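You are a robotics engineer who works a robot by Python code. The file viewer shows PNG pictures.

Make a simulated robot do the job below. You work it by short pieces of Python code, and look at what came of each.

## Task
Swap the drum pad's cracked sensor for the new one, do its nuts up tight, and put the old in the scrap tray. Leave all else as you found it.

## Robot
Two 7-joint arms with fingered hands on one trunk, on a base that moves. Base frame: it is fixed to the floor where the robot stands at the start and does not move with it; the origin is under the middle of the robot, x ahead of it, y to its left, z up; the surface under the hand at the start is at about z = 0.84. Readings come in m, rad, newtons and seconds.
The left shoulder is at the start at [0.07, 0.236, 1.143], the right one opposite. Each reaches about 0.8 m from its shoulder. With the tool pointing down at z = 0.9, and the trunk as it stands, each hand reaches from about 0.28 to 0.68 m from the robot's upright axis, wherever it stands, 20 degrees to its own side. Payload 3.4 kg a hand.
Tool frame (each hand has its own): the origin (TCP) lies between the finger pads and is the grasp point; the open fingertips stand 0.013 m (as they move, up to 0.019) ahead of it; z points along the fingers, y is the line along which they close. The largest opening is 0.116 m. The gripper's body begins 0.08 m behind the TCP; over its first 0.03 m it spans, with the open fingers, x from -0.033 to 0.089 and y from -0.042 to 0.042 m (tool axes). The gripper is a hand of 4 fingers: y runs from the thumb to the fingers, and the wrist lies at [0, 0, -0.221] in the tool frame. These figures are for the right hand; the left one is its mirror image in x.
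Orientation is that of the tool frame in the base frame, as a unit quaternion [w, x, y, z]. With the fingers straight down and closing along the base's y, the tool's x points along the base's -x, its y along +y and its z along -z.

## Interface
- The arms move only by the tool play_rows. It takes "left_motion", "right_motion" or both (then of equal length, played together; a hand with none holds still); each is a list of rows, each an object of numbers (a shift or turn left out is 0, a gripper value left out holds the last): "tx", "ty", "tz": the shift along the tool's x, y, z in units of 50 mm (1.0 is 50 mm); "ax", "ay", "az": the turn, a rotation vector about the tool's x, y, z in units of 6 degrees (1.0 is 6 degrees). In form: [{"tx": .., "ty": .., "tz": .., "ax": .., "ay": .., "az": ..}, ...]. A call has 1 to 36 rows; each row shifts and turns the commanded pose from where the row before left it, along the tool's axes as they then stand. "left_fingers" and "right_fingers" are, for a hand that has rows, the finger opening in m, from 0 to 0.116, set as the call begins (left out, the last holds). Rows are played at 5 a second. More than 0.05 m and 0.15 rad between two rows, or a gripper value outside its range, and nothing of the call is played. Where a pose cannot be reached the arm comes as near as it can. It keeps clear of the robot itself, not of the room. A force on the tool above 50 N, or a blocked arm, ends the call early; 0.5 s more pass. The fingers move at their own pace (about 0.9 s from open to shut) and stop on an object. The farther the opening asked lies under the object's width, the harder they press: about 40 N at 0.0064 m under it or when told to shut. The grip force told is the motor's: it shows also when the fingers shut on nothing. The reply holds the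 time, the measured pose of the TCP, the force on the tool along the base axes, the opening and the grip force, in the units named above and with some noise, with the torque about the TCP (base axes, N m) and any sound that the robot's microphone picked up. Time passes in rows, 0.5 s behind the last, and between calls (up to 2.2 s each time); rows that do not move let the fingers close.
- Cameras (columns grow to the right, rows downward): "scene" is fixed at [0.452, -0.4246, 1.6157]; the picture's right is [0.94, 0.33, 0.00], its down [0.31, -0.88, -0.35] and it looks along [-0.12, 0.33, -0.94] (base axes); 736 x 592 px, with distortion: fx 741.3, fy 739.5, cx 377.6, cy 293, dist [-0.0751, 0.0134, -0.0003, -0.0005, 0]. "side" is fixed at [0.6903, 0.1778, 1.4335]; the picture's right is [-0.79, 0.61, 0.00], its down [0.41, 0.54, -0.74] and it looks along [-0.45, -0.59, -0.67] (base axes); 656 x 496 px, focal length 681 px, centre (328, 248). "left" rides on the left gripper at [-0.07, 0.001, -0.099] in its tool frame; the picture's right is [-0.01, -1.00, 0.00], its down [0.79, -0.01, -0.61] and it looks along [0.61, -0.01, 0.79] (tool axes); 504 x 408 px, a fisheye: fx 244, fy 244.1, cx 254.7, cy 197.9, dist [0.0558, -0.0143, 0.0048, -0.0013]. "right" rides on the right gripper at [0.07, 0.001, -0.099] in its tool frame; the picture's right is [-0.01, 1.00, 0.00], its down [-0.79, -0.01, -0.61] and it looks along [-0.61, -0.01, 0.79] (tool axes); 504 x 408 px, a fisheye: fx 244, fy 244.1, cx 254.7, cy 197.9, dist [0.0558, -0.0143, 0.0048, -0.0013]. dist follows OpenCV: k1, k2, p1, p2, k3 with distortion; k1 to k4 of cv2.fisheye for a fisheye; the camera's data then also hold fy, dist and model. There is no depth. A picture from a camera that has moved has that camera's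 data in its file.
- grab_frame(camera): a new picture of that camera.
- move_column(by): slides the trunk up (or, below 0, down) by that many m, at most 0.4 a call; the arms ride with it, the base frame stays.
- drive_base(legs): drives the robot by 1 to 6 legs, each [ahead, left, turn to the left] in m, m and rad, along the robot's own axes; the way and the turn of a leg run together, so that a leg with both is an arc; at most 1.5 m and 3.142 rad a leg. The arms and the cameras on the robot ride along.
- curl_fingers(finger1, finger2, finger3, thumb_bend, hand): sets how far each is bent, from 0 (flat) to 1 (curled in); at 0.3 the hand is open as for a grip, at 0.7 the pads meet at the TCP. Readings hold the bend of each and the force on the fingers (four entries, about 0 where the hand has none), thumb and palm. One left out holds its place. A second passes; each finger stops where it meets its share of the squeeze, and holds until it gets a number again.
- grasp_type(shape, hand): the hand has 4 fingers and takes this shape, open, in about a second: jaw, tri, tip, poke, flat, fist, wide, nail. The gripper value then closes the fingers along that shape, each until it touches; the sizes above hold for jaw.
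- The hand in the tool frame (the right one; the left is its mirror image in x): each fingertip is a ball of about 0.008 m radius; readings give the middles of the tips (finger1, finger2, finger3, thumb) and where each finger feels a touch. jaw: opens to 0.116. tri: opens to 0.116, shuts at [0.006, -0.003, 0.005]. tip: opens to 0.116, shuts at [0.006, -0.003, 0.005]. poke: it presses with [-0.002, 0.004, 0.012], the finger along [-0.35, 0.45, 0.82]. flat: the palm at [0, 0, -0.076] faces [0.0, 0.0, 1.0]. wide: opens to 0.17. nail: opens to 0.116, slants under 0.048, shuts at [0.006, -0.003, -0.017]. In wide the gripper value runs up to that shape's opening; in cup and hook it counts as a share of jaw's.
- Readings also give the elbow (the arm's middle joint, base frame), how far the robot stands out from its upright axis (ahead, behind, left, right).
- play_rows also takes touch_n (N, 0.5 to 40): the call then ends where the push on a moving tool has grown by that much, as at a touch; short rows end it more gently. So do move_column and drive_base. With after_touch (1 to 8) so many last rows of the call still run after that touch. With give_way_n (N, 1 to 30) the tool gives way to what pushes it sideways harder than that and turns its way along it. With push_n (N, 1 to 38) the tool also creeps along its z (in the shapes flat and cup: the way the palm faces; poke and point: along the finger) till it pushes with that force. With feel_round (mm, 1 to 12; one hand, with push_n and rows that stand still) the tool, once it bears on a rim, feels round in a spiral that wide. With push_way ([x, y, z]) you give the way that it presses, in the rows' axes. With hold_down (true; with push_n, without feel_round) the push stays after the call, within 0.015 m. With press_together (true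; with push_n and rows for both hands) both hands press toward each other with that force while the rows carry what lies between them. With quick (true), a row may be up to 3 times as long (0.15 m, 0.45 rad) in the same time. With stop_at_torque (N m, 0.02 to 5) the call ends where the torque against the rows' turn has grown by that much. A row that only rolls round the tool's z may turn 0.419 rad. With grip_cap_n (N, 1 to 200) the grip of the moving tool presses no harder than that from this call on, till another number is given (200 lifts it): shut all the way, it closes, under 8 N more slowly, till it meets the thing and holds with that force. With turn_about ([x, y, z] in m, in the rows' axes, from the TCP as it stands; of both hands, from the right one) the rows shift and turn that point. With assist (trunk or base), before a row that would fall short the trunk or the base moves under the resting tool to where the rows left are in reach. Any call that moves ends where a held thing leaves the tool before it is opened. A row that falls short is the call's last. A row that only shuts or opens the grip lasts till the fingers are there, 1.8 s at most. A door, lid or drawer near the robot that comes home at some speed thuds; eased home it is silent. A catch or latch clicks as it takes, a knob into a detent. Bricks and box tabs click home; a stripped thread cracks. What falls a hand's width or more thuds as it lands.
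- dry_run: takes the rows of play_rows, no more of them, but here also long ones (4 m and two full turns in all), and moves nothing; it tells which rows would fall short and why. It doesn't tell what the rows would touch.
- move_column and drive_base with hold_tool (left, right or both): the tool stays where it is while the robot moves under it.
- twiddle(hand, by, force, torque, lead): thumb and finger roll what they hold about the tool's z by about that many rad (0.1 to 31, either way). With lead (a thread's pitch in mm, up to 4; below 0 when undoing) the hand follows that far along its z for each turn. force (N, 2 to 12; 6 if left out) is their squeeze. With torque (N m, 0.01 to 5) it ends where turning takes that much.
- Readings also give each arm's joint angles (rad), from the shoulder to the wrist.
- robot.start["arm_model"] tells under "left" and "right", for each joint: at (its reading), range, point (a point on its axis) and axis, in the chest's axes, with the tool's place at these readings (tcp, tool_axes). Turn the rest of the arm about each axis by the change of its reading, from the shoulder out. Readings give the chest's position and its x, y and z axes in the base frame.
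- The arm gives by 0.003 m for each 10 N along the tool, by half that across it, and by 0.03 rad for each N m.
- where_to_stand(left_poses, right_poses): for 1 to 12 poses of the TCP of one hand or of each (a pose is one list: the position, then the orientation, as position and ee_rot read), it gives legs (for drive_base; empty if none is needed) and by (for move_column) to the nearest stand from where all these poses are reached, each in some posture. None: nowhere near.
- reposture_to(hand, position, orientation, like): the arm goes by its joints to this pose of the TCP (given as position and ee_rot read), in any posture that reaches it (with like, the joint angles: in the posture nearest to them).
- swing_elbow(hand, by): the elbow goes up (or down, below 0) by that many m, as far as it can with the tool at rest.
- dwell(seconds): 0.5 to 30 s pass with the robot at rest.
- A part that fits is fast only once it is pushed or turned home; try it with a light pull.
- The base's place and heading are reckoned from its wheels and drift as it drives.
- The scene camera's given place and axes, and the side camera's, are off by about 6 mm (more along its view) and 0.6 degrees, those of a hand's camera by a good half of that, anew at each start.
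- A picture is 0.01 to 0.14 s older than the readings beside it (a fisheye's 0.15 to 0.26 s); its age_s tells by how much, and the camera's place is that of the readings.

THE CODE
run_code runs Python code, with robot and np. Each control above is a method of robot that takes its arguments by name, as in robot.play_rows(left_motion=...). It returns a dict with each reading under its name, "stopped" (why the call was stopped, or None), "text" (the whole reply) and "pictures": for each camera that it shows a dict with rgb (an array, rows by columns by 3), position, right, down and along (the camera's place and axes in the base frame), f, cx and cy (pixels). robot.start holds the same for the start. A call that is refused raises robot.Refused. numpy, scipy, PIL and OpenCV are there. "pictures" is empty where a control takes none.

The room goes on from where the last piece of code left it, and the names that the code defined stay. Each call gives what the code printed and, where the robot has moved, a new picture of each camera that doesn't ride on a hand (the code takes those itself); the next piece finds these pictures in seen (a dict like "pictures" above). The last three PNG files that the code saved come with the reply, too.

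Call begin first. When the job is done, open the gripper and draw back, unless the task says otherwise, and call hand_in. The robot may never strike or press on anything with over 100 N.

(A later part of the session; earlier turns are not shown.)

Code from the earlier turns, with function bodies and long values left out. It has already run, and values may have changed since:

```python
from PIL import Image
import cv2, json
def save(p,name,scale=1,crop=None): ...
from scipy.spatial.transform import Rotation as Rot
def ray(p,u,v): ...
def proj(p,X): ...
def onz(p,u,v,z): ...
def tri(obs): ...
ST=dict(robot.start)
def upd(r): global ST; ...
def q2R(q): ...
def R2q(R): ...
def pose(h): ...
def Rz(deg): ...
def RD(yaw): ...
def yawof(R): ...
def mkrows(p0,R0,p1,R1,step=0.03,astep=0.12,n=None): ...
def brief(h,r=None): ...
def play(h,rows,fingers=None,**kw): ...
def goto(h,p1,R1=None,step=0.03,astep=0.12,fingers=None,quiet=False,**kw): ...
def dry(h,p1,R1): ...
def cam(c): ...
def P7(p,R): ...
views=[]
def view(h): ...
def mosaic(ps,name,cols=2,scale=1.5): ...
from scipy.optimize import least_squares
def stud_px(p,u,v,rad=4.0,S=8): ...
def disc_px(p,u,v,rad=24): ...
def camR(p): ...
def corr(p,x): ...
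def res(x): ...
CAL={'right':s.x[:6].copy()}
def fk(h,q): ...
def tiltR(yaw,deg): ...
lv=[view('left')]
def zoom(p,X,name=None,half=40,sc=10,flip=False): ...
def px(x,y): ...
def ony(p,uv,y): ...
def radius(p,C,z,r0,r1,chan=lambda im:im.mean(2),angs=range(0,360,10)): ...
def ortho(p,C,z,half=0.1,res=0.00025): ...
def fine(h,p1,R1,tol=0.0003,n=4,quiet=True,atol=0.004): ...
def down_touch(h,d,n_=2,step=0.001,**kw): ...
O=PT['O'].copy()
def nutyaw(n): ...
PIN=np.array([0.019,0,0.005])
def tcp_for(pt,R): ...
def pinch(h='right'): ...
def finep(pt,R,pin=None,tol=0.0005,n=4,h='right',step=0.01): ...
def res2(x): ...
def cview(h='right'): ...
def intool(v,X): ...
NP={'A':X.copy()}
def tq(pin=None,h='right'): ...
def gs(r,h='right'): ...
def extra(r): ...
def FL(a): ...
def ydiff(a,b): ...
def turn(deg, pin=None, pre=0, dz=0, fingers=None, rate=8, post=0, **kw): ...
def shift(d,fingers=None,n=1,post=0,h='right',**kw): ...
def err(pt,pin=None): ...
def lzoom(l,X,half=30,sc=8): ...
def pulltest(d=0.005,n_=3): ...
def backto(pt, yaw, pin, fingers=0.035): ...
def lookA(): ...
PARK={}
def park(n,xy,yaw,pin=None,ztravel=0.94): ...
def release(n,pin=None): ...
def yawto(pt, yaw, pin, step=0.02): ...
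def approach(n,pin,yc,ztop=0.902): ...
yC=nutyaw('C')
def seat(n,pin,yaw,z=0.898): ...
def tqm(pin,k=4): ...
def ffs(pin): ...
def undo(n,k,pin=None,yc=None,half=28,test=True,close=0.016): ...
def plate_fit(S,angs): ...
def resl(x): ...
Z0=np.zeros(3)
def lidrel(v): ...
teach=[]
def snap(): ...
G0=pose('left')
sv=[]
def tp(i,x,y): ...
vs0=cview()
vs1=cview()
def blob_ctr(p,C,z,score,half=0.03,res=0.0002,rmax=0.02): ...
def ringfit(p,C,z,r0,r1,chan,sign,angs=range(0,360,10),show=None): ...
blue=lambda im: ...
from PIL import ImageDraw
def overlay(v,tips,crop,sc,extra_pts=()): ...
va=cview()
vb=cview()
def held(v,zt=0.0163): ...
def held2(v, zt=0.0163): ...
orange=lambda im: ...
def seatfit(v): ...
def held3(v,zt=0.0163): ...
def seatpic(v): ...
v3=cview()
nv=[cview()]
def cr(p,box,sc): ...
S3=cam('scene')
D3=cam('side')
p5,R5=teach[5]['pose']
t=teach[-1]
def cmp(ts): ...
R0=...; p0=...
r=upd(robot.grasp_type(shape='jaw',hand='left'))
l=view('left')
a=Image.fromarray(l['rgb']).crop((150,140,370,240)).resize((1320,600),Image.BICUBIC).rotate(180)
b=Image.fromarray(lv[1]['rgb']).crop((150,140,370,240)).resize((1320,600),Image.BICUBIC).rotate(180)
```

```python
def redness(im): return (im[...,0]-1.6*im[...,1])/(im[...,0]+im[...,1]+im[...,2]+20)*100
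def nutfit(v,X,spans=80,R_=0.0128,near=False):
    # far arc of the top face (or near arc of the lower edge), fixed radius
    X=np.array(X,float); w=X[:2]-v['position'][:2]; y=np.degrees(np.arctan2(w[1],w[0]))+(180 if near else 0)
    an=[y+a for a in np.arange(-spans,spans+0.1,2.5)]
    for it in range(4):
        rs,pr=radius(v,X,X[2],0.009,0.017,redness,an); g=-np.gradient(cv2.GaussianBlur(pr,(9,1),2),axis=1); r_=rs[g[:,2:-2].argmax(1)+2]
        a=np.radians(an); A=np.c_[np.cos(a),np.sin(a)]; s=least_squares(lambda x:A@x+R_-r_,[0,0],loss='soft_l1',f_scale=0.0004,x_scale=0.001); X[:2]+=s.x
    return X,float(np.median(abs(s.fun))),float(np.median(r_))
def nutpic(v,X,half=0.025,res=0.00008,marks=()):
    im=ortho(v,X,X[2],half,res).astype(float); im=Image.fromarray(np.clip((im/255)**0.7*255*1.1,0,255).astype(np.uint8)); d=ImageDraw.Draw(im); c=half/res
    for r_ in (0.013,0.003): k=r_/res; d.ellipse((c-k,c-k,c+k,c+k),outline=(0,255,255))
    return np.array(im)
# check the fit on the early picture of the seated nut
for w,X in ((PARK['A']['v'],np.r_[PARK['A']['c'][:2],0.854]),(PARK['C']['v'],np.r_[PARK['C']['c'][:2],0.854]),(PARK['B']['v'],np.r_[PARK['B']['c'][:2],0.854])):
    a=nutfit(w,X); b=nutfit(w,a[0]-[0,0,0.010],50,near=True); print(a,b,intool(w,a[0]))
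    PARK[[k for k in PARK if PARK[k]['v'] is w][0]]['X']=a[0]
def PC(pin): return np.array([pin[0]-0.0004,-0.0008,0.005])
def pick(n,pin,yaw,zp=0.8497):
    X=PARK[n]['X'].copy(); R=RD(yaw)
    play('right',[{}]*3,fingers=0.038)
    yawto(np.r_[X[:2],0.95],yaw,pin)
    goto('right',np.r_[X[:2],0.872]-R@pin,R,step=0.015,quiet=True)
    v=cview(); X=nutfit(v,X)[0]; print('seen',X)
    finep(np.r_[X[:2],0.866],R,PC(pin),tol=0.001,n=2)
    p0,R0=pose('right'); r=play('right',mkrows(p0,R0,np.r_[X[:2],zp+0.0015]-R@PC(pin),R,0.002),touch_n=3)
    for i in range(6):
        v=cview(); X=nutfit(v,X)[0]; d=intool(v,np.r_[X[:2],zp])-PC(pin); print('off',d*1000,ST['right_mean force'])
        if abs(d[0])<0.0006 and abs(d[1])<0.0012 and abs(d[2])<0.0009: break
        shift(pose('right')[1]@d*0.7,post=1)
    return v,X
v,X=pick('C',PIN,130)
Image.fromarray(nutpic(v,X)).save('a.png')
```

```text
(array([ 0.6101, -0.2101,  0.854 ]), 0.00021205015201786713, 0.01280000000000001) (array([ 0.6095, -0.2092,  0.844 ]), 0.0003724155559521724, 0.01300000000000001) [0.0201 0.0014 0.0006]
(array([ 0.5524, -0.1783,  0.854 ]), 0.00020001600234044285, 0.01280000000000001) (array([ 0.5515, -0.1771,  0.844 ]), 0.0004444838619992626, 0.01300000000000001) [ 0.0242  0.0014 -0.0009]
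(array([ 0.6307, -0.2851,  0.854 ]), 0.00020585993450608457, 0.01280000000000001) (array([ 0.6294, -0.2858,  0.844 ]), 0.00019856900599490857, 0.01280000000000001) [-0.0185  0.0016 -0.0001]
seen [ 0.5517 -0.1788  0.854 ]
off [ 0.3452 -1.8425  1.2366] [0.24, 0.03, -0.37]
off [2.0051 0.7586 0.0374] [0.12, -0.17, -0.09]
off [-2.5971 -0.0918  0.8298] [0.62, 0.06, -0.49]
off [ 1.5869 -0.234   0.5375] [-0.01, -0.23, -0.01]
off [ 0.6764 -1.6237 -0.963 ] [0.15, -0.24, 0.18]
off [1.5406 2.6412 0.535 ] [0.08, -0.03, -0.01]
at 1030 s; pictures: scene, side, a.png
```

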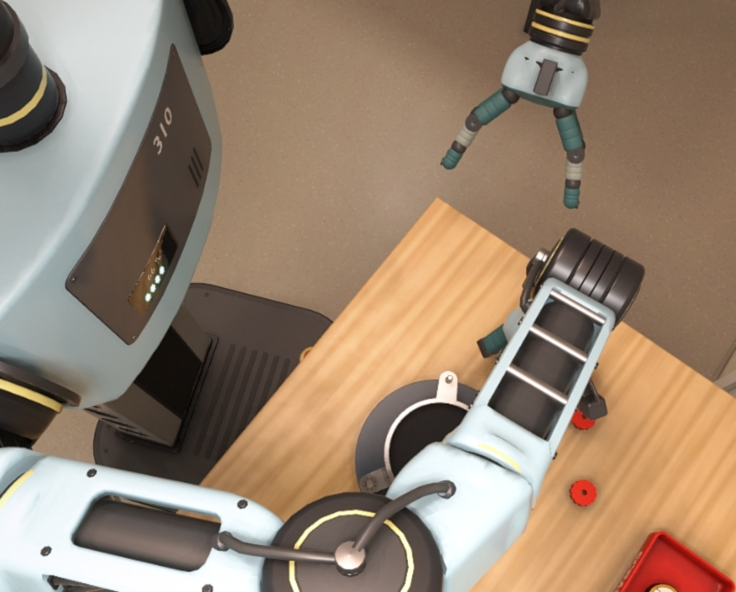

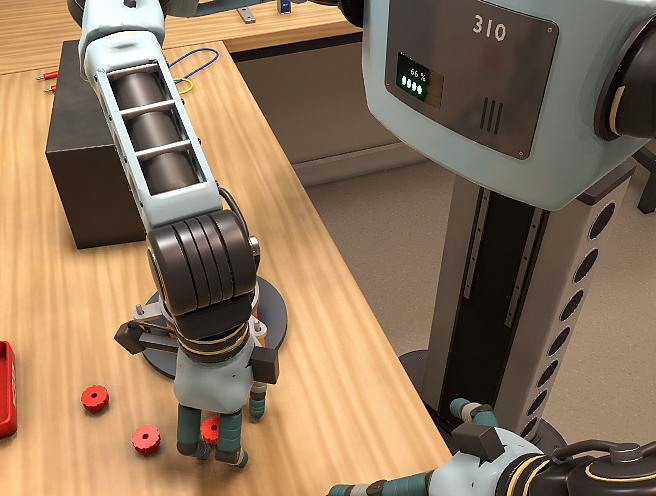

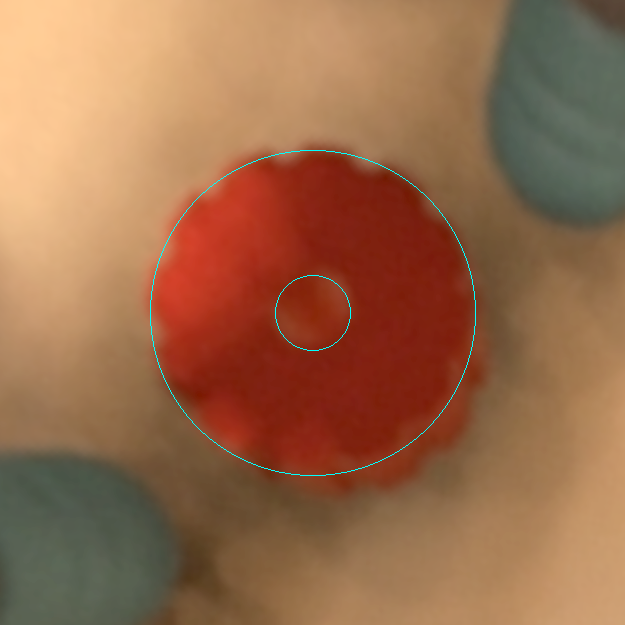

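```python
def centre_pick(X,pin,zp=0.8497,n=14,gain=0.35):
    for i in range(n):
        v=cview(); X=nutfit(v,X)[0]; d=intool(v,np.r_[X[:2],zp])-PC(pin); print('off',(d*1000).round(2),pose('right')[0],ST['right_joint angles'],ST['chest position'][2])
        if abs(d[0])<0.0007 and abs(d[1])<0.0013 and abs(d[2])<0.0010: return v,X,True
        shift(pose('right')[1]@d*gain,n=2)
    return v,X,False
v,X,ok=centre_pick(X,PIN); print(ok)
```

```text
off [-1.46  0.51 -0.17] [ 0.5412 -0.1651  0.8545] [1.775, 0.063, -2.012, 1.433, -1.293, 1.182, 0.658] 1.1401
off [-1.36  0.59 -0.17] [ 0.5412 -0.165   0.8545] [1.775, 0.063, -2.012, 1.433, -1.293, 1.182, 0.658] 1.1401
off [-1.85 -1.08 -0.27] [ 0.5406 -0.1664  0.8544] [1.777, 0.063, -2.012, 1.436, -1.293, 1.182, 0.661] 1.1401
off [-0.45  0.77  0.03] [ 0.541  -0.1649  0.8547] [1.775, 0.059, -2.012, 1.433, -1.295, 1.182, 0.661] 1.1401
True
at 1033 s; pictures: scene, side
```

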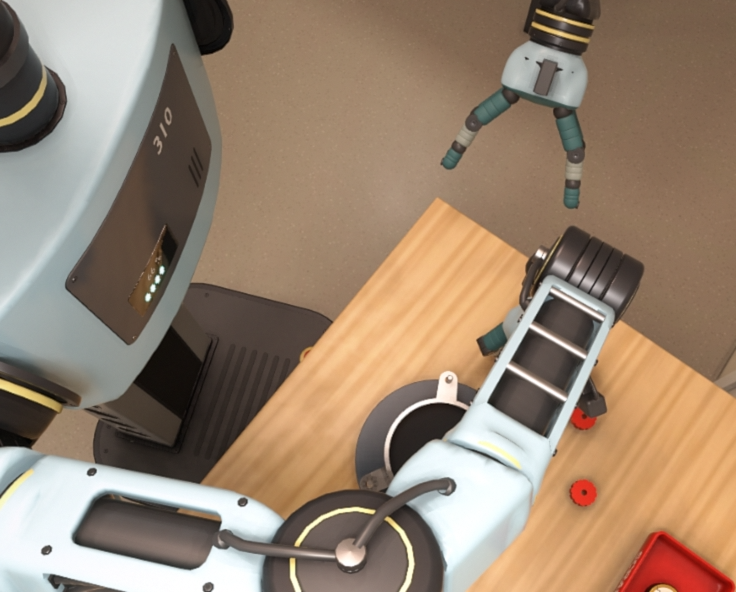

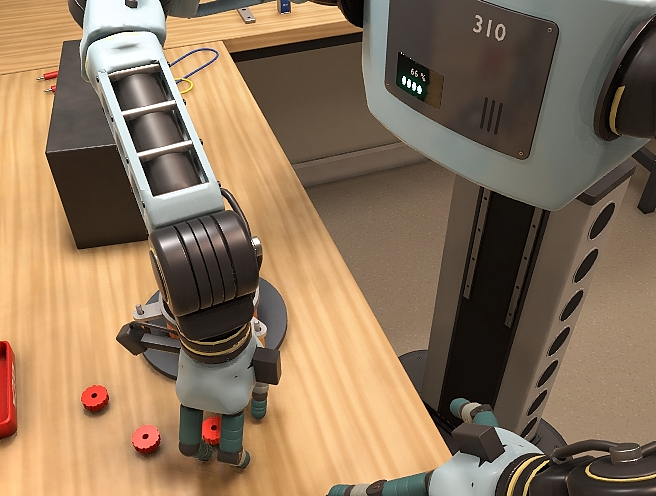

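```python
def heldnut(v,pin,zt):
    tp_,tR=v['tool']; X=tp_+tR@np.array([pin[0],0,zt]); a=nutfit(v,X,48); b=nutfit(v,a[0]-[0,0,0.010],45,near=True)
    return a[0],b[0]
def grab(pin,cap=15):
    r=play('right',[{}]*6,fingers=0.012 if pin[0]>0 else 0.008,grip_cap_n=cap); gs(r)
    zt=pose('right')[0][2]-0.854
    v=cview(); a,b=heldnut(v,pin,zt); print('on table',zt,intool(v,a),intool(v,b))
    r=shift([0,0,0.02],n=5); gs(r)
    v=cview(); a,b=heldnut(v,pin,zt); print('lifted',intool(v,a),intool(v,b))
    return v,a,zt
v1,a,ZT=grab(PIN)
shift([0,0,0.075],n=5)
yawto(np.r_[NP['C'][:2],0.95],yC,PIN)
print(finep(np.r_[NP['C'][:2]+[-0.0005,-0.0005],0.936],RD(yC),PIN,tol=0.001,n=2))
v2=cview(); a2,b2=heldnut(v2,PIN,ZT); print(intool(v2,a2),intool(v2,b2),proj(v2,NP['C']))
Image.fromarray(np.hstack([nutpic(v1,a),nutpic(v2,a2)])).save('a.png'); save(v2,'b.png',5,(172,40,332,200))
```

```text
tips [[0.0191, 0.0191, 0.0059], [-0.0188, 0.0082, 0.0015], [-0.0197, -0.007, 0.0003], [0.0183, -0.0176, 0.004]] touch [[0.0168, 0.0129, 0.0054], None, None, [0.0176, -0.0119, 0.0051]] ff [7.0, 0.1, 0.0, 0.0, 6.9, 0.0]
on table 0.0007000000000000339 [0.0154 0.0035 0.0007] [0.0152 0.0026 0.0107]
  tips [[0.0191, 0.0191, 0.0059], [-0.0188, 0.0082, 0.0015], [-0.0197, -0.007, 0.0003], [0.0183, -0.0176, 0.004]] touch [[0.0169, 0.0127, 0.0048], None, None, [0.017, -0.0119, 0.0052]] ff [7.0, 0.0, 0.0, 0.1, 7.0, 0.0]
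lifted [0.0157 0.0016 0.0007] [0.0151 0.0015 0.0107]
[-0.7863 -0.1535  1.7645]
[0.0137 0.0006 0.0007] [0.0118 0.0005 0.0107] [250.2922 116.1073]
at 1044 s; pictures: scene, side, a.png, b.png
```

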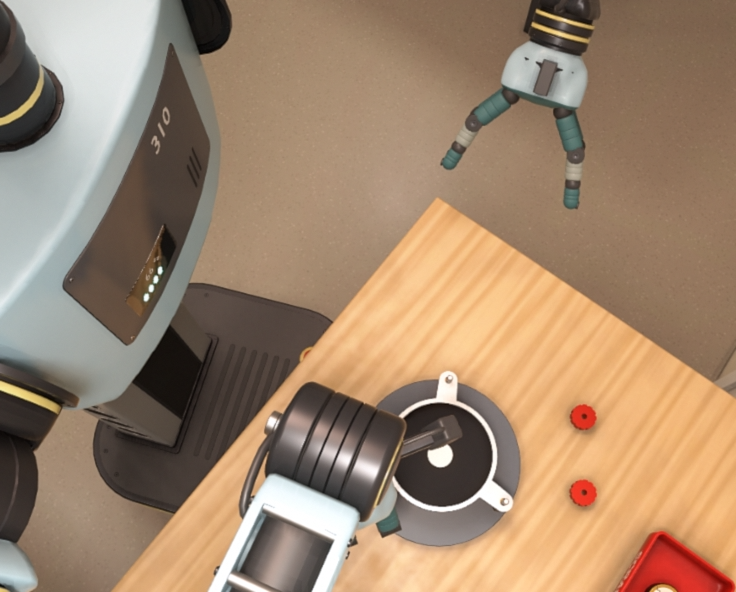

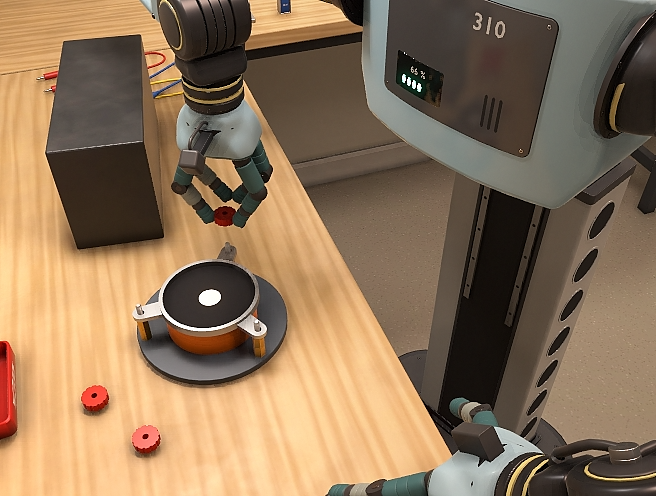

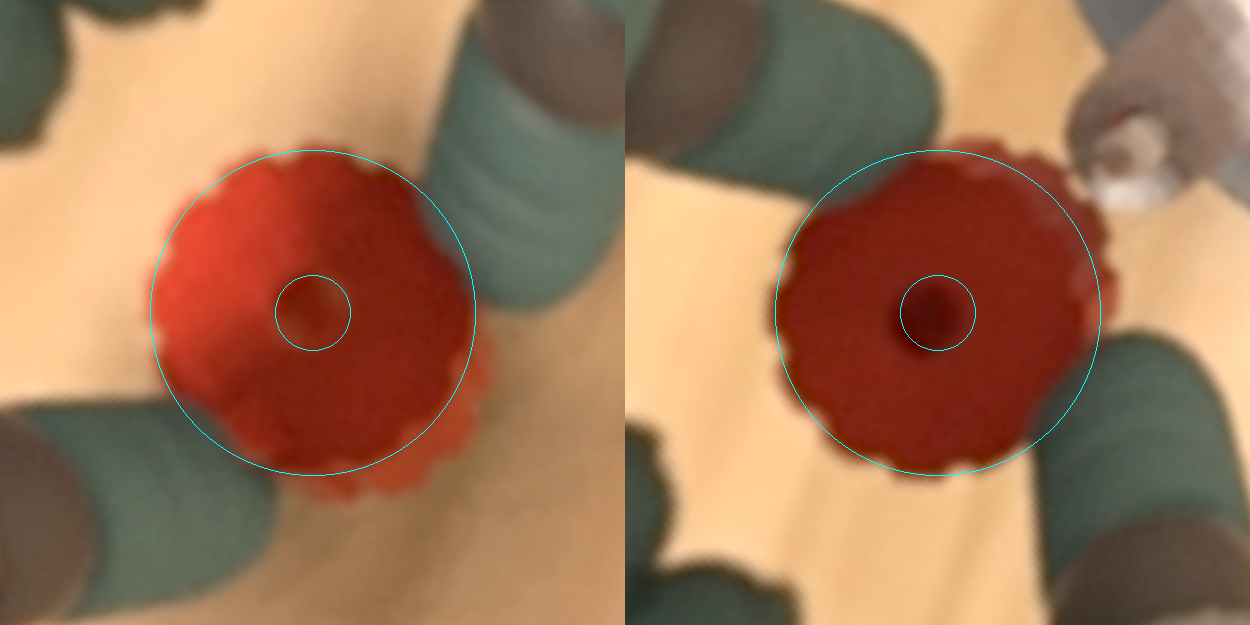

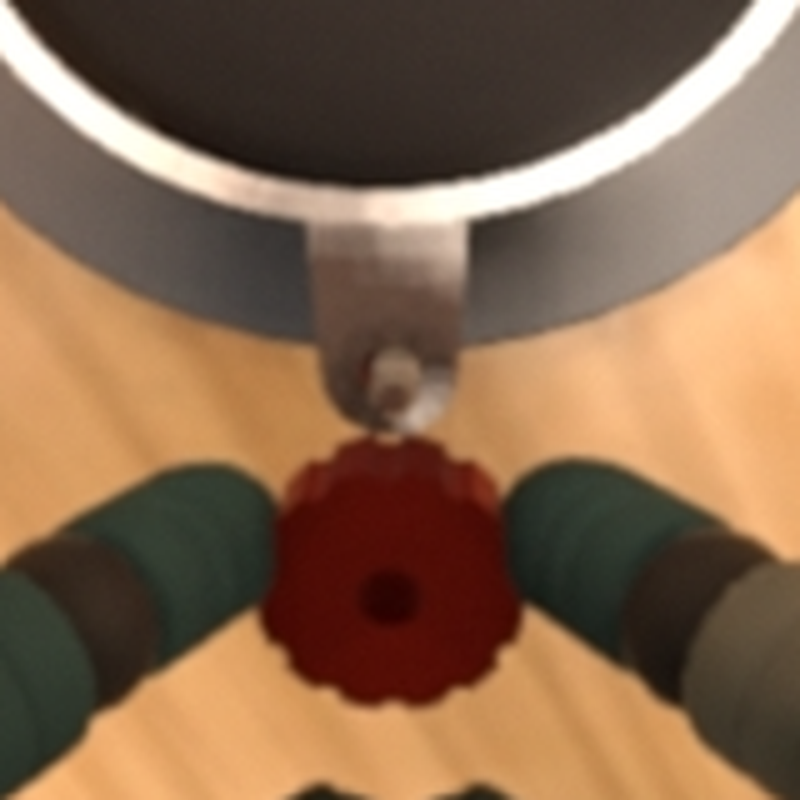

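```python
allv=[corr(p,CAL['right']) for p in views]+sv+nv+[vs0,vs1,va,vb,v1,v2,v3]+[PARK[k]['v'] for k in PARK]
Pm=np.array([p['tool'][1].T@(p['position']-p['tool'][0]) for p in allv]); Rm=Rot.from_matrix([p['tool'][1].T@camR(p) for p in allv])
CP=Pm.mean(0); CR=Rm.mean().as_matrix(); print(CP,Pm.std(0),(Rm*Rm.mean().inv()).as_rotvec().std(0))
def fixv(p):
    q=dict(p); tp_,tR=p['tool']; q['position']=tp_+tR@CP; R=tR@CR; q['right'],q['down'],q['along']=R.T; return q
def cview(h='right'):
    p=view(h); return fixv(p) if h=='right' else corr(p,CAL[h])
v4=cview()
for w in (v1,v2,v4):
    w=fixv(w); a,b=heldnut(w,PIN,ZT); print(intool(w,a),intool(w,b))
for k in 'ABC':
    w=fixv(PARK[k]['v']); a=nutfit(w,PARK[k]['X']); print(k,intool(w,a[0]))
overlay(fixv(PARK['A']['v']),[(0.019,0.027,0.005),(0.019,-0.027,0.005),(-0.019,0.027,0.005),(-0.019,-0.027,0.005)],(172,90,332,240),7).save('a.png')
print(ST['right_finger forces'],ST['right_fingertips'])
```

```text
[ 0.0693  0.0038 -0.1014] [0.0012 0.0008 0.0007] [0.0017 0.0016 0.0015]
[0.0165 0.0012 0.0007] [0.0154 0.0011 0.0107]
[0.0155 0.0009 0.0007] [0.0135 0.0007 0.0107]
[0.0155 0.0009 0.0007] [0.0135 0.0008 0.0107]
A [0.0189 0.0009 0.0006]
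B [-0.0184  0.0004 -0.0001]
C [ 0.0245  0.0005 -0.0009]
[6.8, 0.0, 0.0, 0.1, 6.8, 0.0] [[0.0192, 0.0183, 0.0054], [-0.0197, 0.0075, 0.0009], [-0.0189, -0.0068, 0.0014], [0.0174, -0.018, 0.005]]
at 1045 s; pictures: scene, side, a.png
```

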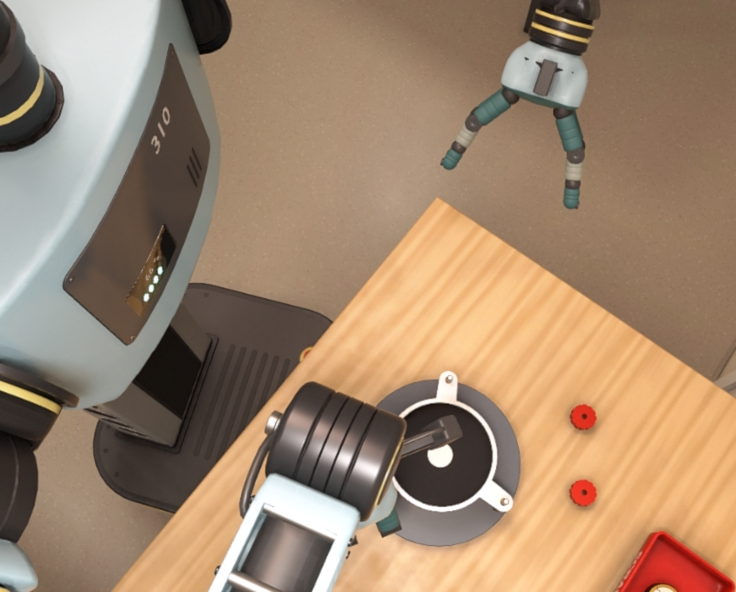

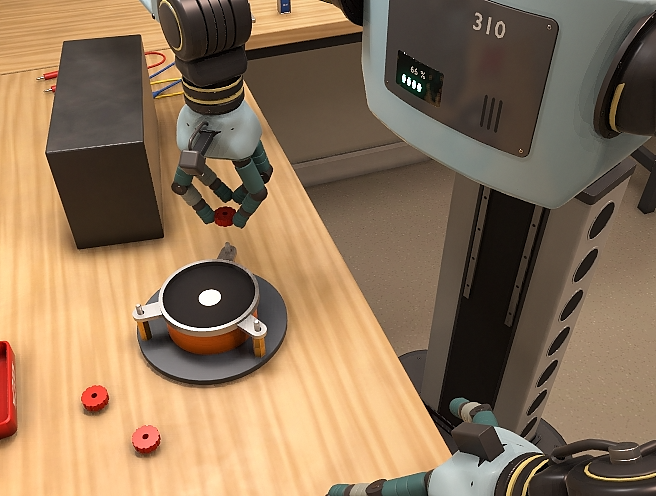

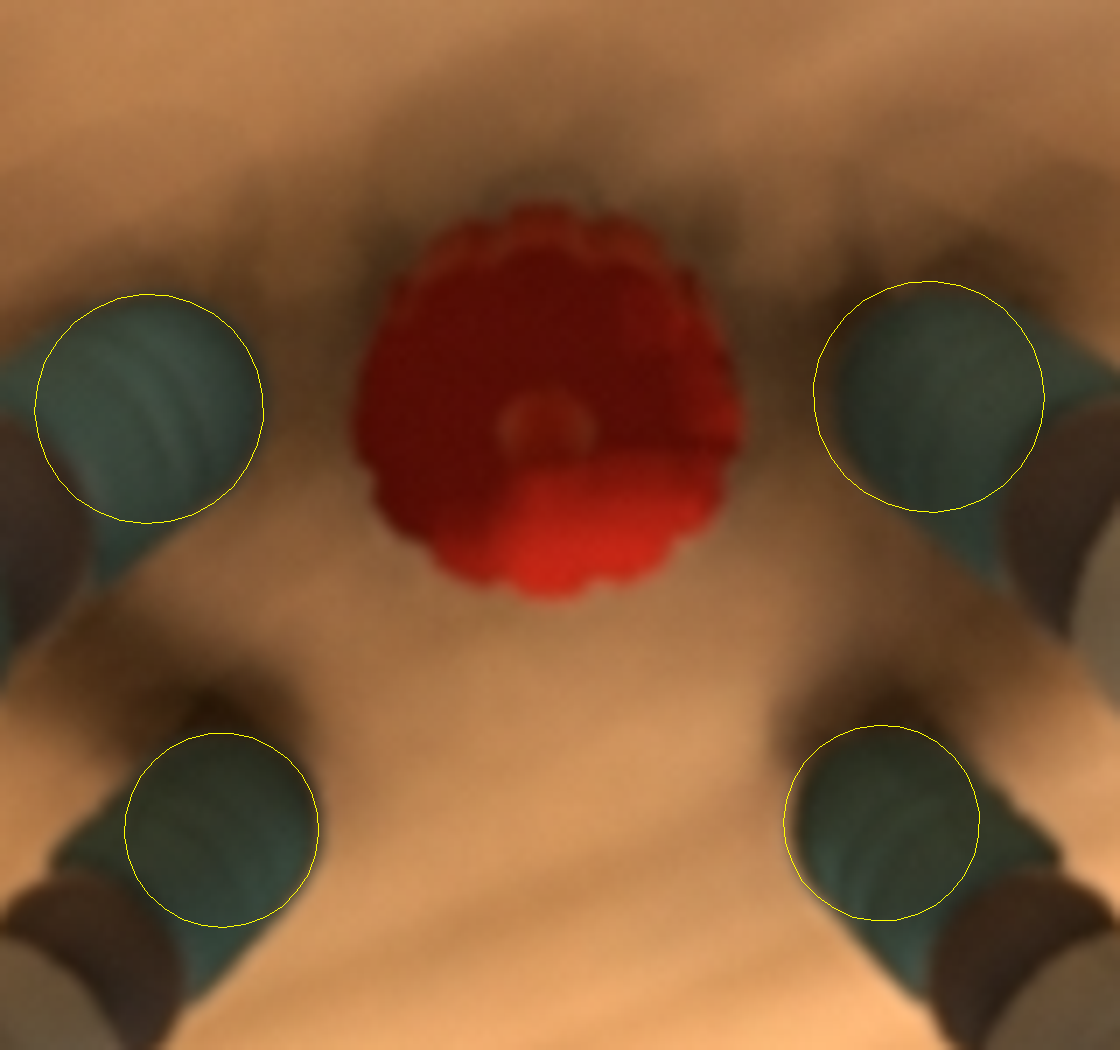

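```python
def PC(pin): return np.array([pin[0]-0.0002,0.0006,0.005])
shift([0,0,0.014],n=2)
yawto([0.50,-0.26,0.95],180,PIN)
v=park('C',[0.55,-0.175],130,ztravel=0.95)
play('right',[{}]*3,fingers=0.038); shift([0,0,0.001])
v=cview(); X=nutfit(v,pinch()*[1,1,0]+[0,0,0.854]-0.003*pose('right')[1][:,0])[0]; print(X)
def centre_pick(X,pin,zp=0.8497,n=16,gain=0.5):
    for i in range(n):
        v=cview(); X=nutfit(v,X)[0]; d=intool(v,np.r_[X[:2],zp])-PC(pin); print('off',(d*1000).round(2))
        if abs(d[0])<0.0006 and abs(d[1])<0.0013 and abs(d[2])<0.0010: return v,X,True
        shift(pose('right')[1]@d*gain,n=2)
    return v,X,False
v,X,ok=centre_pick(X,PIN); print(ok)
v1,a,ZT=grab(PIN)
Image.fromarray(np.hstack([nutpic(v,X),nutpic(v1,a)])).save('a.png')
```

```text
>> stopped in row 12 (right hand): the force on the tool changed by as much as was asked; the commanded pose now lies on the row's line, as far along as the tool got
down [ 0.5491 -0.1766  0.85  ] True [0.0, -0.4, -0.7] [[0.0165, 0.012, 0.0038], None, None, [0.0168, -0.0115, 0.0049]]
[ 0.5457 -0.1737  0.854 ]
off [-4.36  0.32  0.49]
off [-2.13 -0.42  0.79]
off [-0.8   0.14 -1.02]
off [-1.12  0.51  0.68]
off [-0.31 -0.06  0.28]
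True
  tips [[0.0189, 0.0178, 0.0043], [-0.0188, 0.0071, 0.0016], [-0.0187, -0.008, 0.0005], [0.0183, -0.019, 0.0042]] touch [[0.017, 0.013, 0.0037], None, None, [0.0171, -0.0139, 0.0035]] ff [5.6, 0.0, 0.0, 0.1, 5.6, 0.0]
on table 0.0009000000000000119 [0.0166 0.0012 0.0009] [0.0161 0.0006 0.0109]
  tips [[0.0189, 0.0178, 0.0043], [-0.0188, 0.0071, 0.0016], [-0.0187, -0.008, 0.0005], [0.0183, -0.019, 0.0042]] touch [[0.0179, 0.0133, 0.0039], None, None, [0.0166, -0.013, 0.004]] ff [5.5, 0.1, 0.0, 0.0, 5.6, 0.1]
lifted [0.0171 0.0006 0.0009] [0.0159 0.0008 0.0109]
at 1069 s; pictures: scene, side, a.png
```

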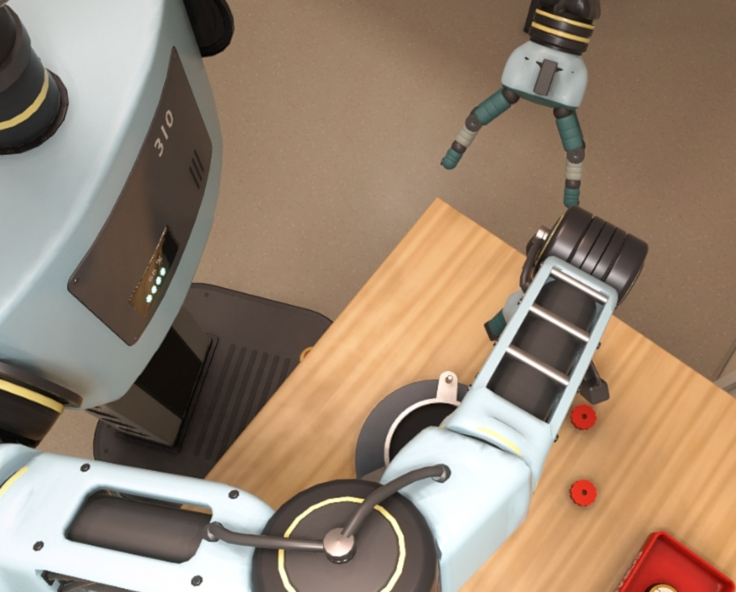

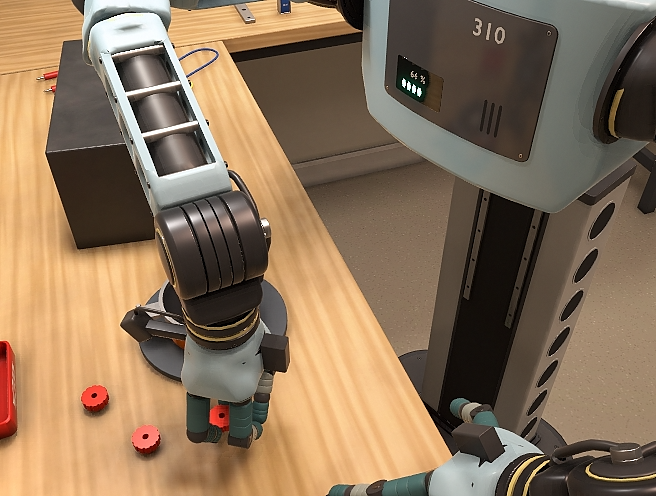

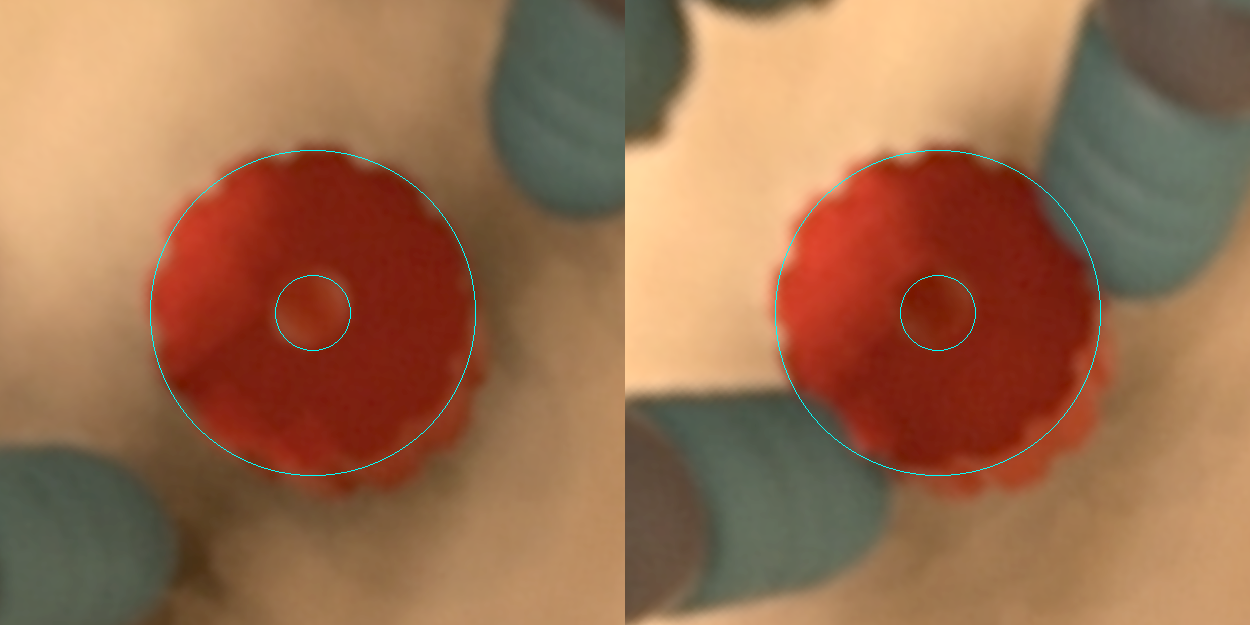

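```python
def setdown(pin):
    shift([0,0,-0.013],n=3)
    r=down_touch('right',0.014,1.5,step=0.001); print('down',pose('right')[0])
    play('right',[{}]*3,fingers=0.036); shift([0,0,0.001])
setdown(PIN)
def PC(pin): return np.array([pin[0]+0.0011,0.0006,0.005])
v,X,ok=centre_pick(X,PIN); print(ok)
v1,a,ZT=grab(PIN)
Image.fromarray(np.hstack([nutpic(v,X),nutpic(v1,a)])).save('a.png')
```

```text
>> stopped in row 11 (right hand): the force on the tool changed by as much as was asked; the commanded pose now lies on the row's line, as far along as the tool got
down [ 0.5344 -0.1594  0.8535]
off [-1.95  0.73 -0.52]
off [-1.58 -0.05  0.88]
off [-1.62 -0.08  0.88]
off [-0.05  0.02  0.48]
True
  tips [[0.0197, 0.0181, 0.0038], [-0.0191, 0.008, 0.0012], [-0.0193, -0.0077, 0.0016], [0.019, -0.0188, 0.004]] touch [[0.0205, 0.0136, 0.004], None, None, [0.0192, -0.0129, 0.0041]] ff [5.6, 0.0, 0.0, 0.1, 5.8, 0.1]
on table 0.0011999999999999789 [0.0209 0.0007 0.0012] [0.02   0.0008 0.0112]
  tips [[0.0197, 0.0181, 0.0038], [-0.0191, 0.008, 0.0012], [-0.0193, -0.0077, 0.0016], [0.019, -0.0188, 0.004]] touch [[0.0197, 0.0131, 0.0035], None, None, [0.0204, -0.013, 0.0045]] ff [5.7, 0.0, 0.1, 0.1, 5.7, 0.0]
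lifted [0.021  0.0006 0.0012] [0.0184 0.0027 0.0112]
at 1083 s; pictures: scene, side, a.png
```

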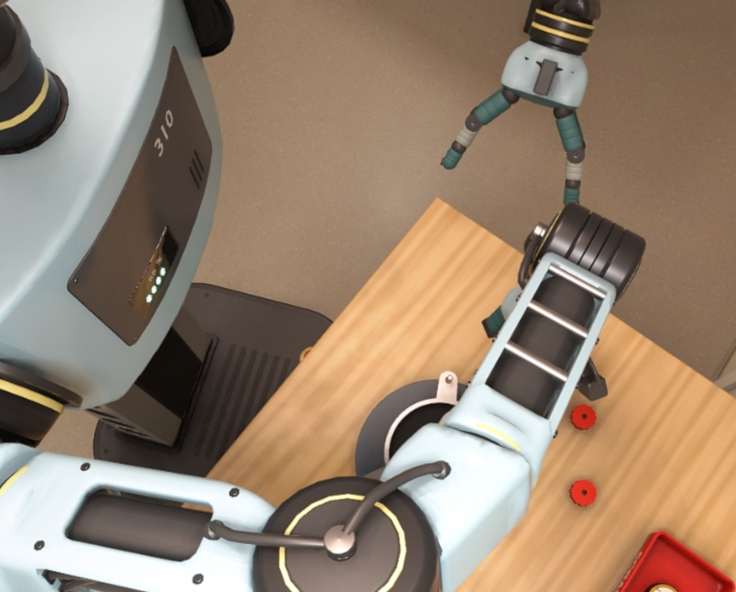

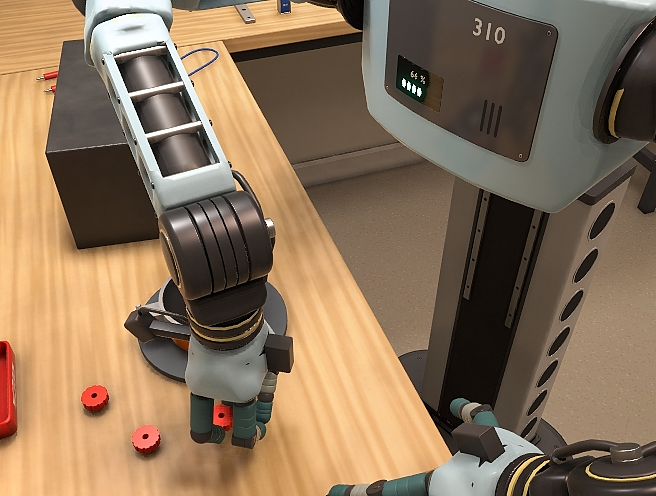

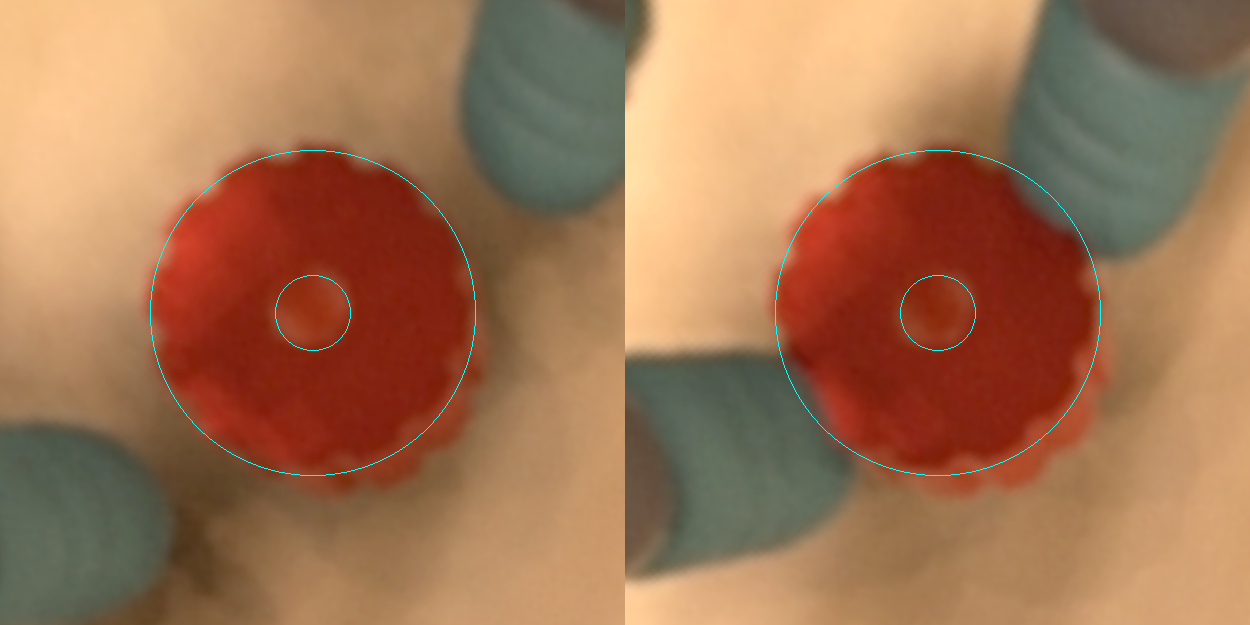

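```python
shift([0,0,-0.015],n=3)
r=play('right',[{}]*4,fingers=0.0,grip_cap_n=12); gs(r); print(ST['right_grasp_force'],ST['right_opening'])
v=cview(); a,b=heldnut(v,PIN,ZT); print(intool(v,a),intool(v,b))
if min(ffs(PIN))>3 and abs(intool(v,a)[0]-0.0195)<0.003:
    shift([0,0,0.09],n=6)
    yawto(np.r_[NP['C'][:2],0.95],yC,PIN)
    print(finep(np.r_[NP['C'][:2]+[-0.0005,-0.0005],0.938],RD(yC),intool(v,a)*[1,1,0]+[0,0,0.005],tol=0.001,n=2))
    v2=cview(); a2,b2=heldnut(v2,PIN,ZT); print(intool(v2,a2),intool(v2,b2),proj(v2,NP['C']),ST['right_finger forces'])
    Image.fromarray(np.hstack([nutpic(v2,a2),nutpic(v2,NP['C'])])).save('a.png'); save(v2,'b.png',5,(172,40,332,200))
```

```text
tips [[0.0188, 0.0191, 0.0056], [-0.0187, 0.0103, 0.0022], [-0.0188, -0.0097, 0.0011], [0.0183, -0.0173, 0.004]] touch [[0.0202, 0.0138, 0.0051], None, None, [0.0198, -0.0121, 0.004]] ff [4.8, 0.0, 0.0, 0.0, 4.8, 0.0]
4.7 0.0201
[0.021  0.0014 0.0012] [0.0199 0.0012 0.0112]
[0.1987 0.4667 0.2848]
[0.0222 0.0006 0.0012] [0.0183 0.0006 0.0112] [252.4521 117.3766] [4.6, 0.1, 0.0, 0.0, 4.7, 0.1]
at 1093 s; pictures: scene, side, a.png, b.png
```

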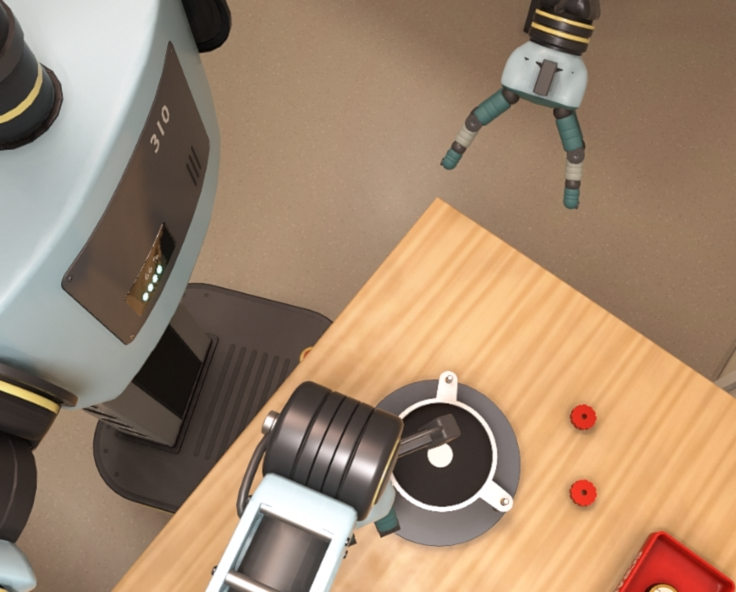

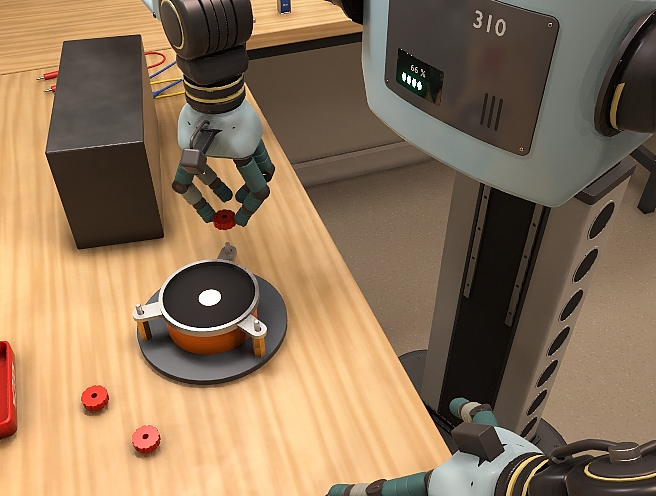

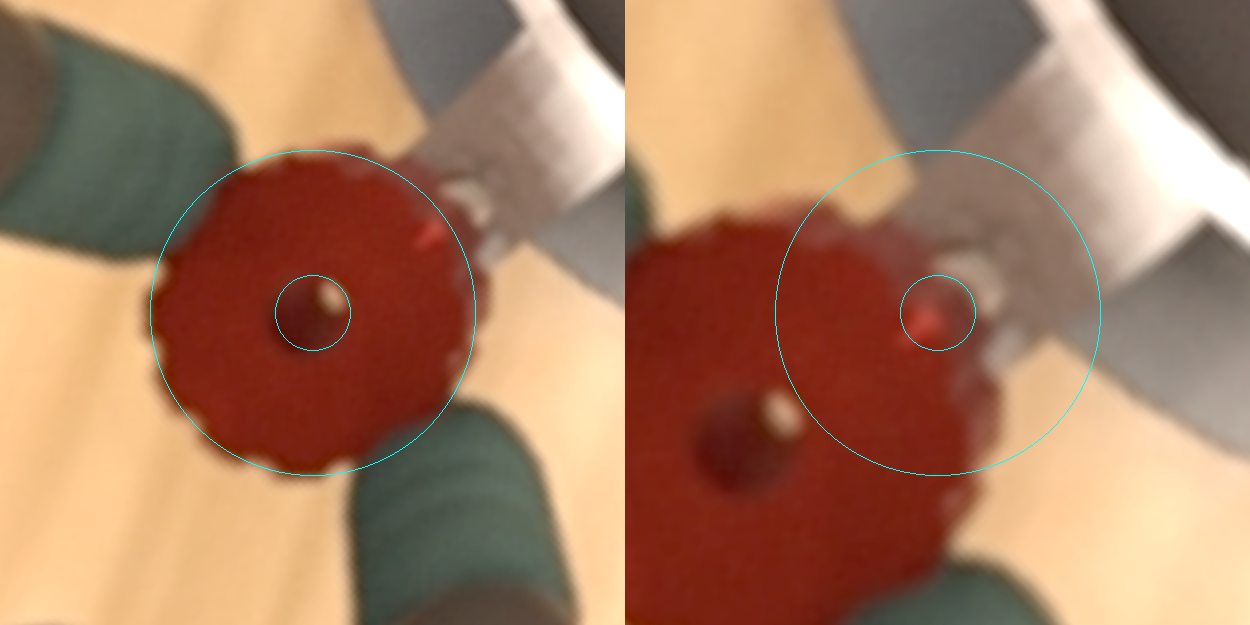

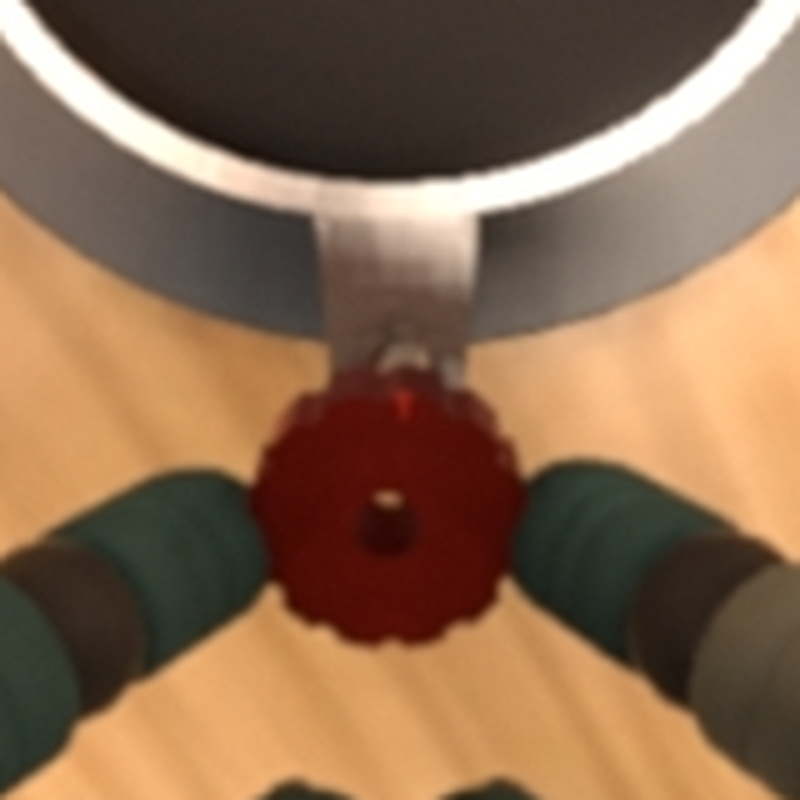

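```python
gray=lambda im:im.mean(2)
def hoopfit(v,ang,r_in=0.0507,span=55,C=None):
    C=np.r_[O[:2],0.894] if C is None else np.r_[C[:2],0.894]
    an=[ang+a for a in np.arange(-span,span+0.1,3)]
    for it in range(4):
        rs,pr=radius(v,C,0.894,0.046,0.0545,gray,an); g=np.gradient(cv2.GaussianBlur(np.log(pr+25),(9,1),2),axis=1); r_=rs[g[:,2:-2].argmax(1)+2]
        a=np.radians(an); A=np.c_[np.cos(a),np.sin(a)]; s=least_squares(lambda x:A@x+r_in-r_,[0,0],loss='soft_l1',f_scale=0.0002,x_scale=0.001); C[:2]+=s.x
    return C,float(np.median(abs(s.fun)))
def cropuv(x,y,x0=172,y0=40,sc=5): return (x0+(x+0.5)/sc-0.5,y0+(y+0.5)/sc-0.5)
for ri in (0.0495,0.050,0.0505): print(ri,hoopfit(v4,222,ri),hoopfit(v2,222,ri))
S_=onz(v4,*cropuv(393,388),0.902); print('stud',S_)
tp_,tR=v2['tool']
top=onz(v2,*cropuv(387,523),tp_[2]-ZT); far=onz(v2,*cropuv(387,506),tp_[2]-ZT-0.013+0.0003); print(intool(v2,top),intool(v2,far)+[0.003,0,0])
Image.fromarray(np.hstack([nutpic(v4,S_,0.012,0.00004),nutpic(v2,top,0.012,0.00004)])).save('a.png')
save(cam('side'),'b.png',12,(195,195,255,275)); zoom(view('left'),top,'c.png',25,14,True)
```

```text
0.0495 (array([ 0.4817, -0.3013,  0.894 ]), 9.900896327397213e-05) (array([ 0.4815, -0.3012,  0.894 ]), 9.765439775190343e-05)
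0.05 (array([ 0.4822, -0.301 ,  0.894 ]), 1.4748930541673422e-05) (array([ 0.4819, -0.3008,  0.894 ]), 3.4163479219959103e-06)
0.0505 (array([ 0.4827, -0.3006,  0.894 ]), 8.830402810196258e-05) (array([ 0.4823, -0.3005,  0.894 ]), 9.973743788332934e-05)
stud [ 0.4281 -0.3499  0.902 ]
[0.0219 0.0005 0.0012] [0.0209 0.0002 0.0139]
at 1093 s; pictures: scene, side, a.png, b.png, c.png
```

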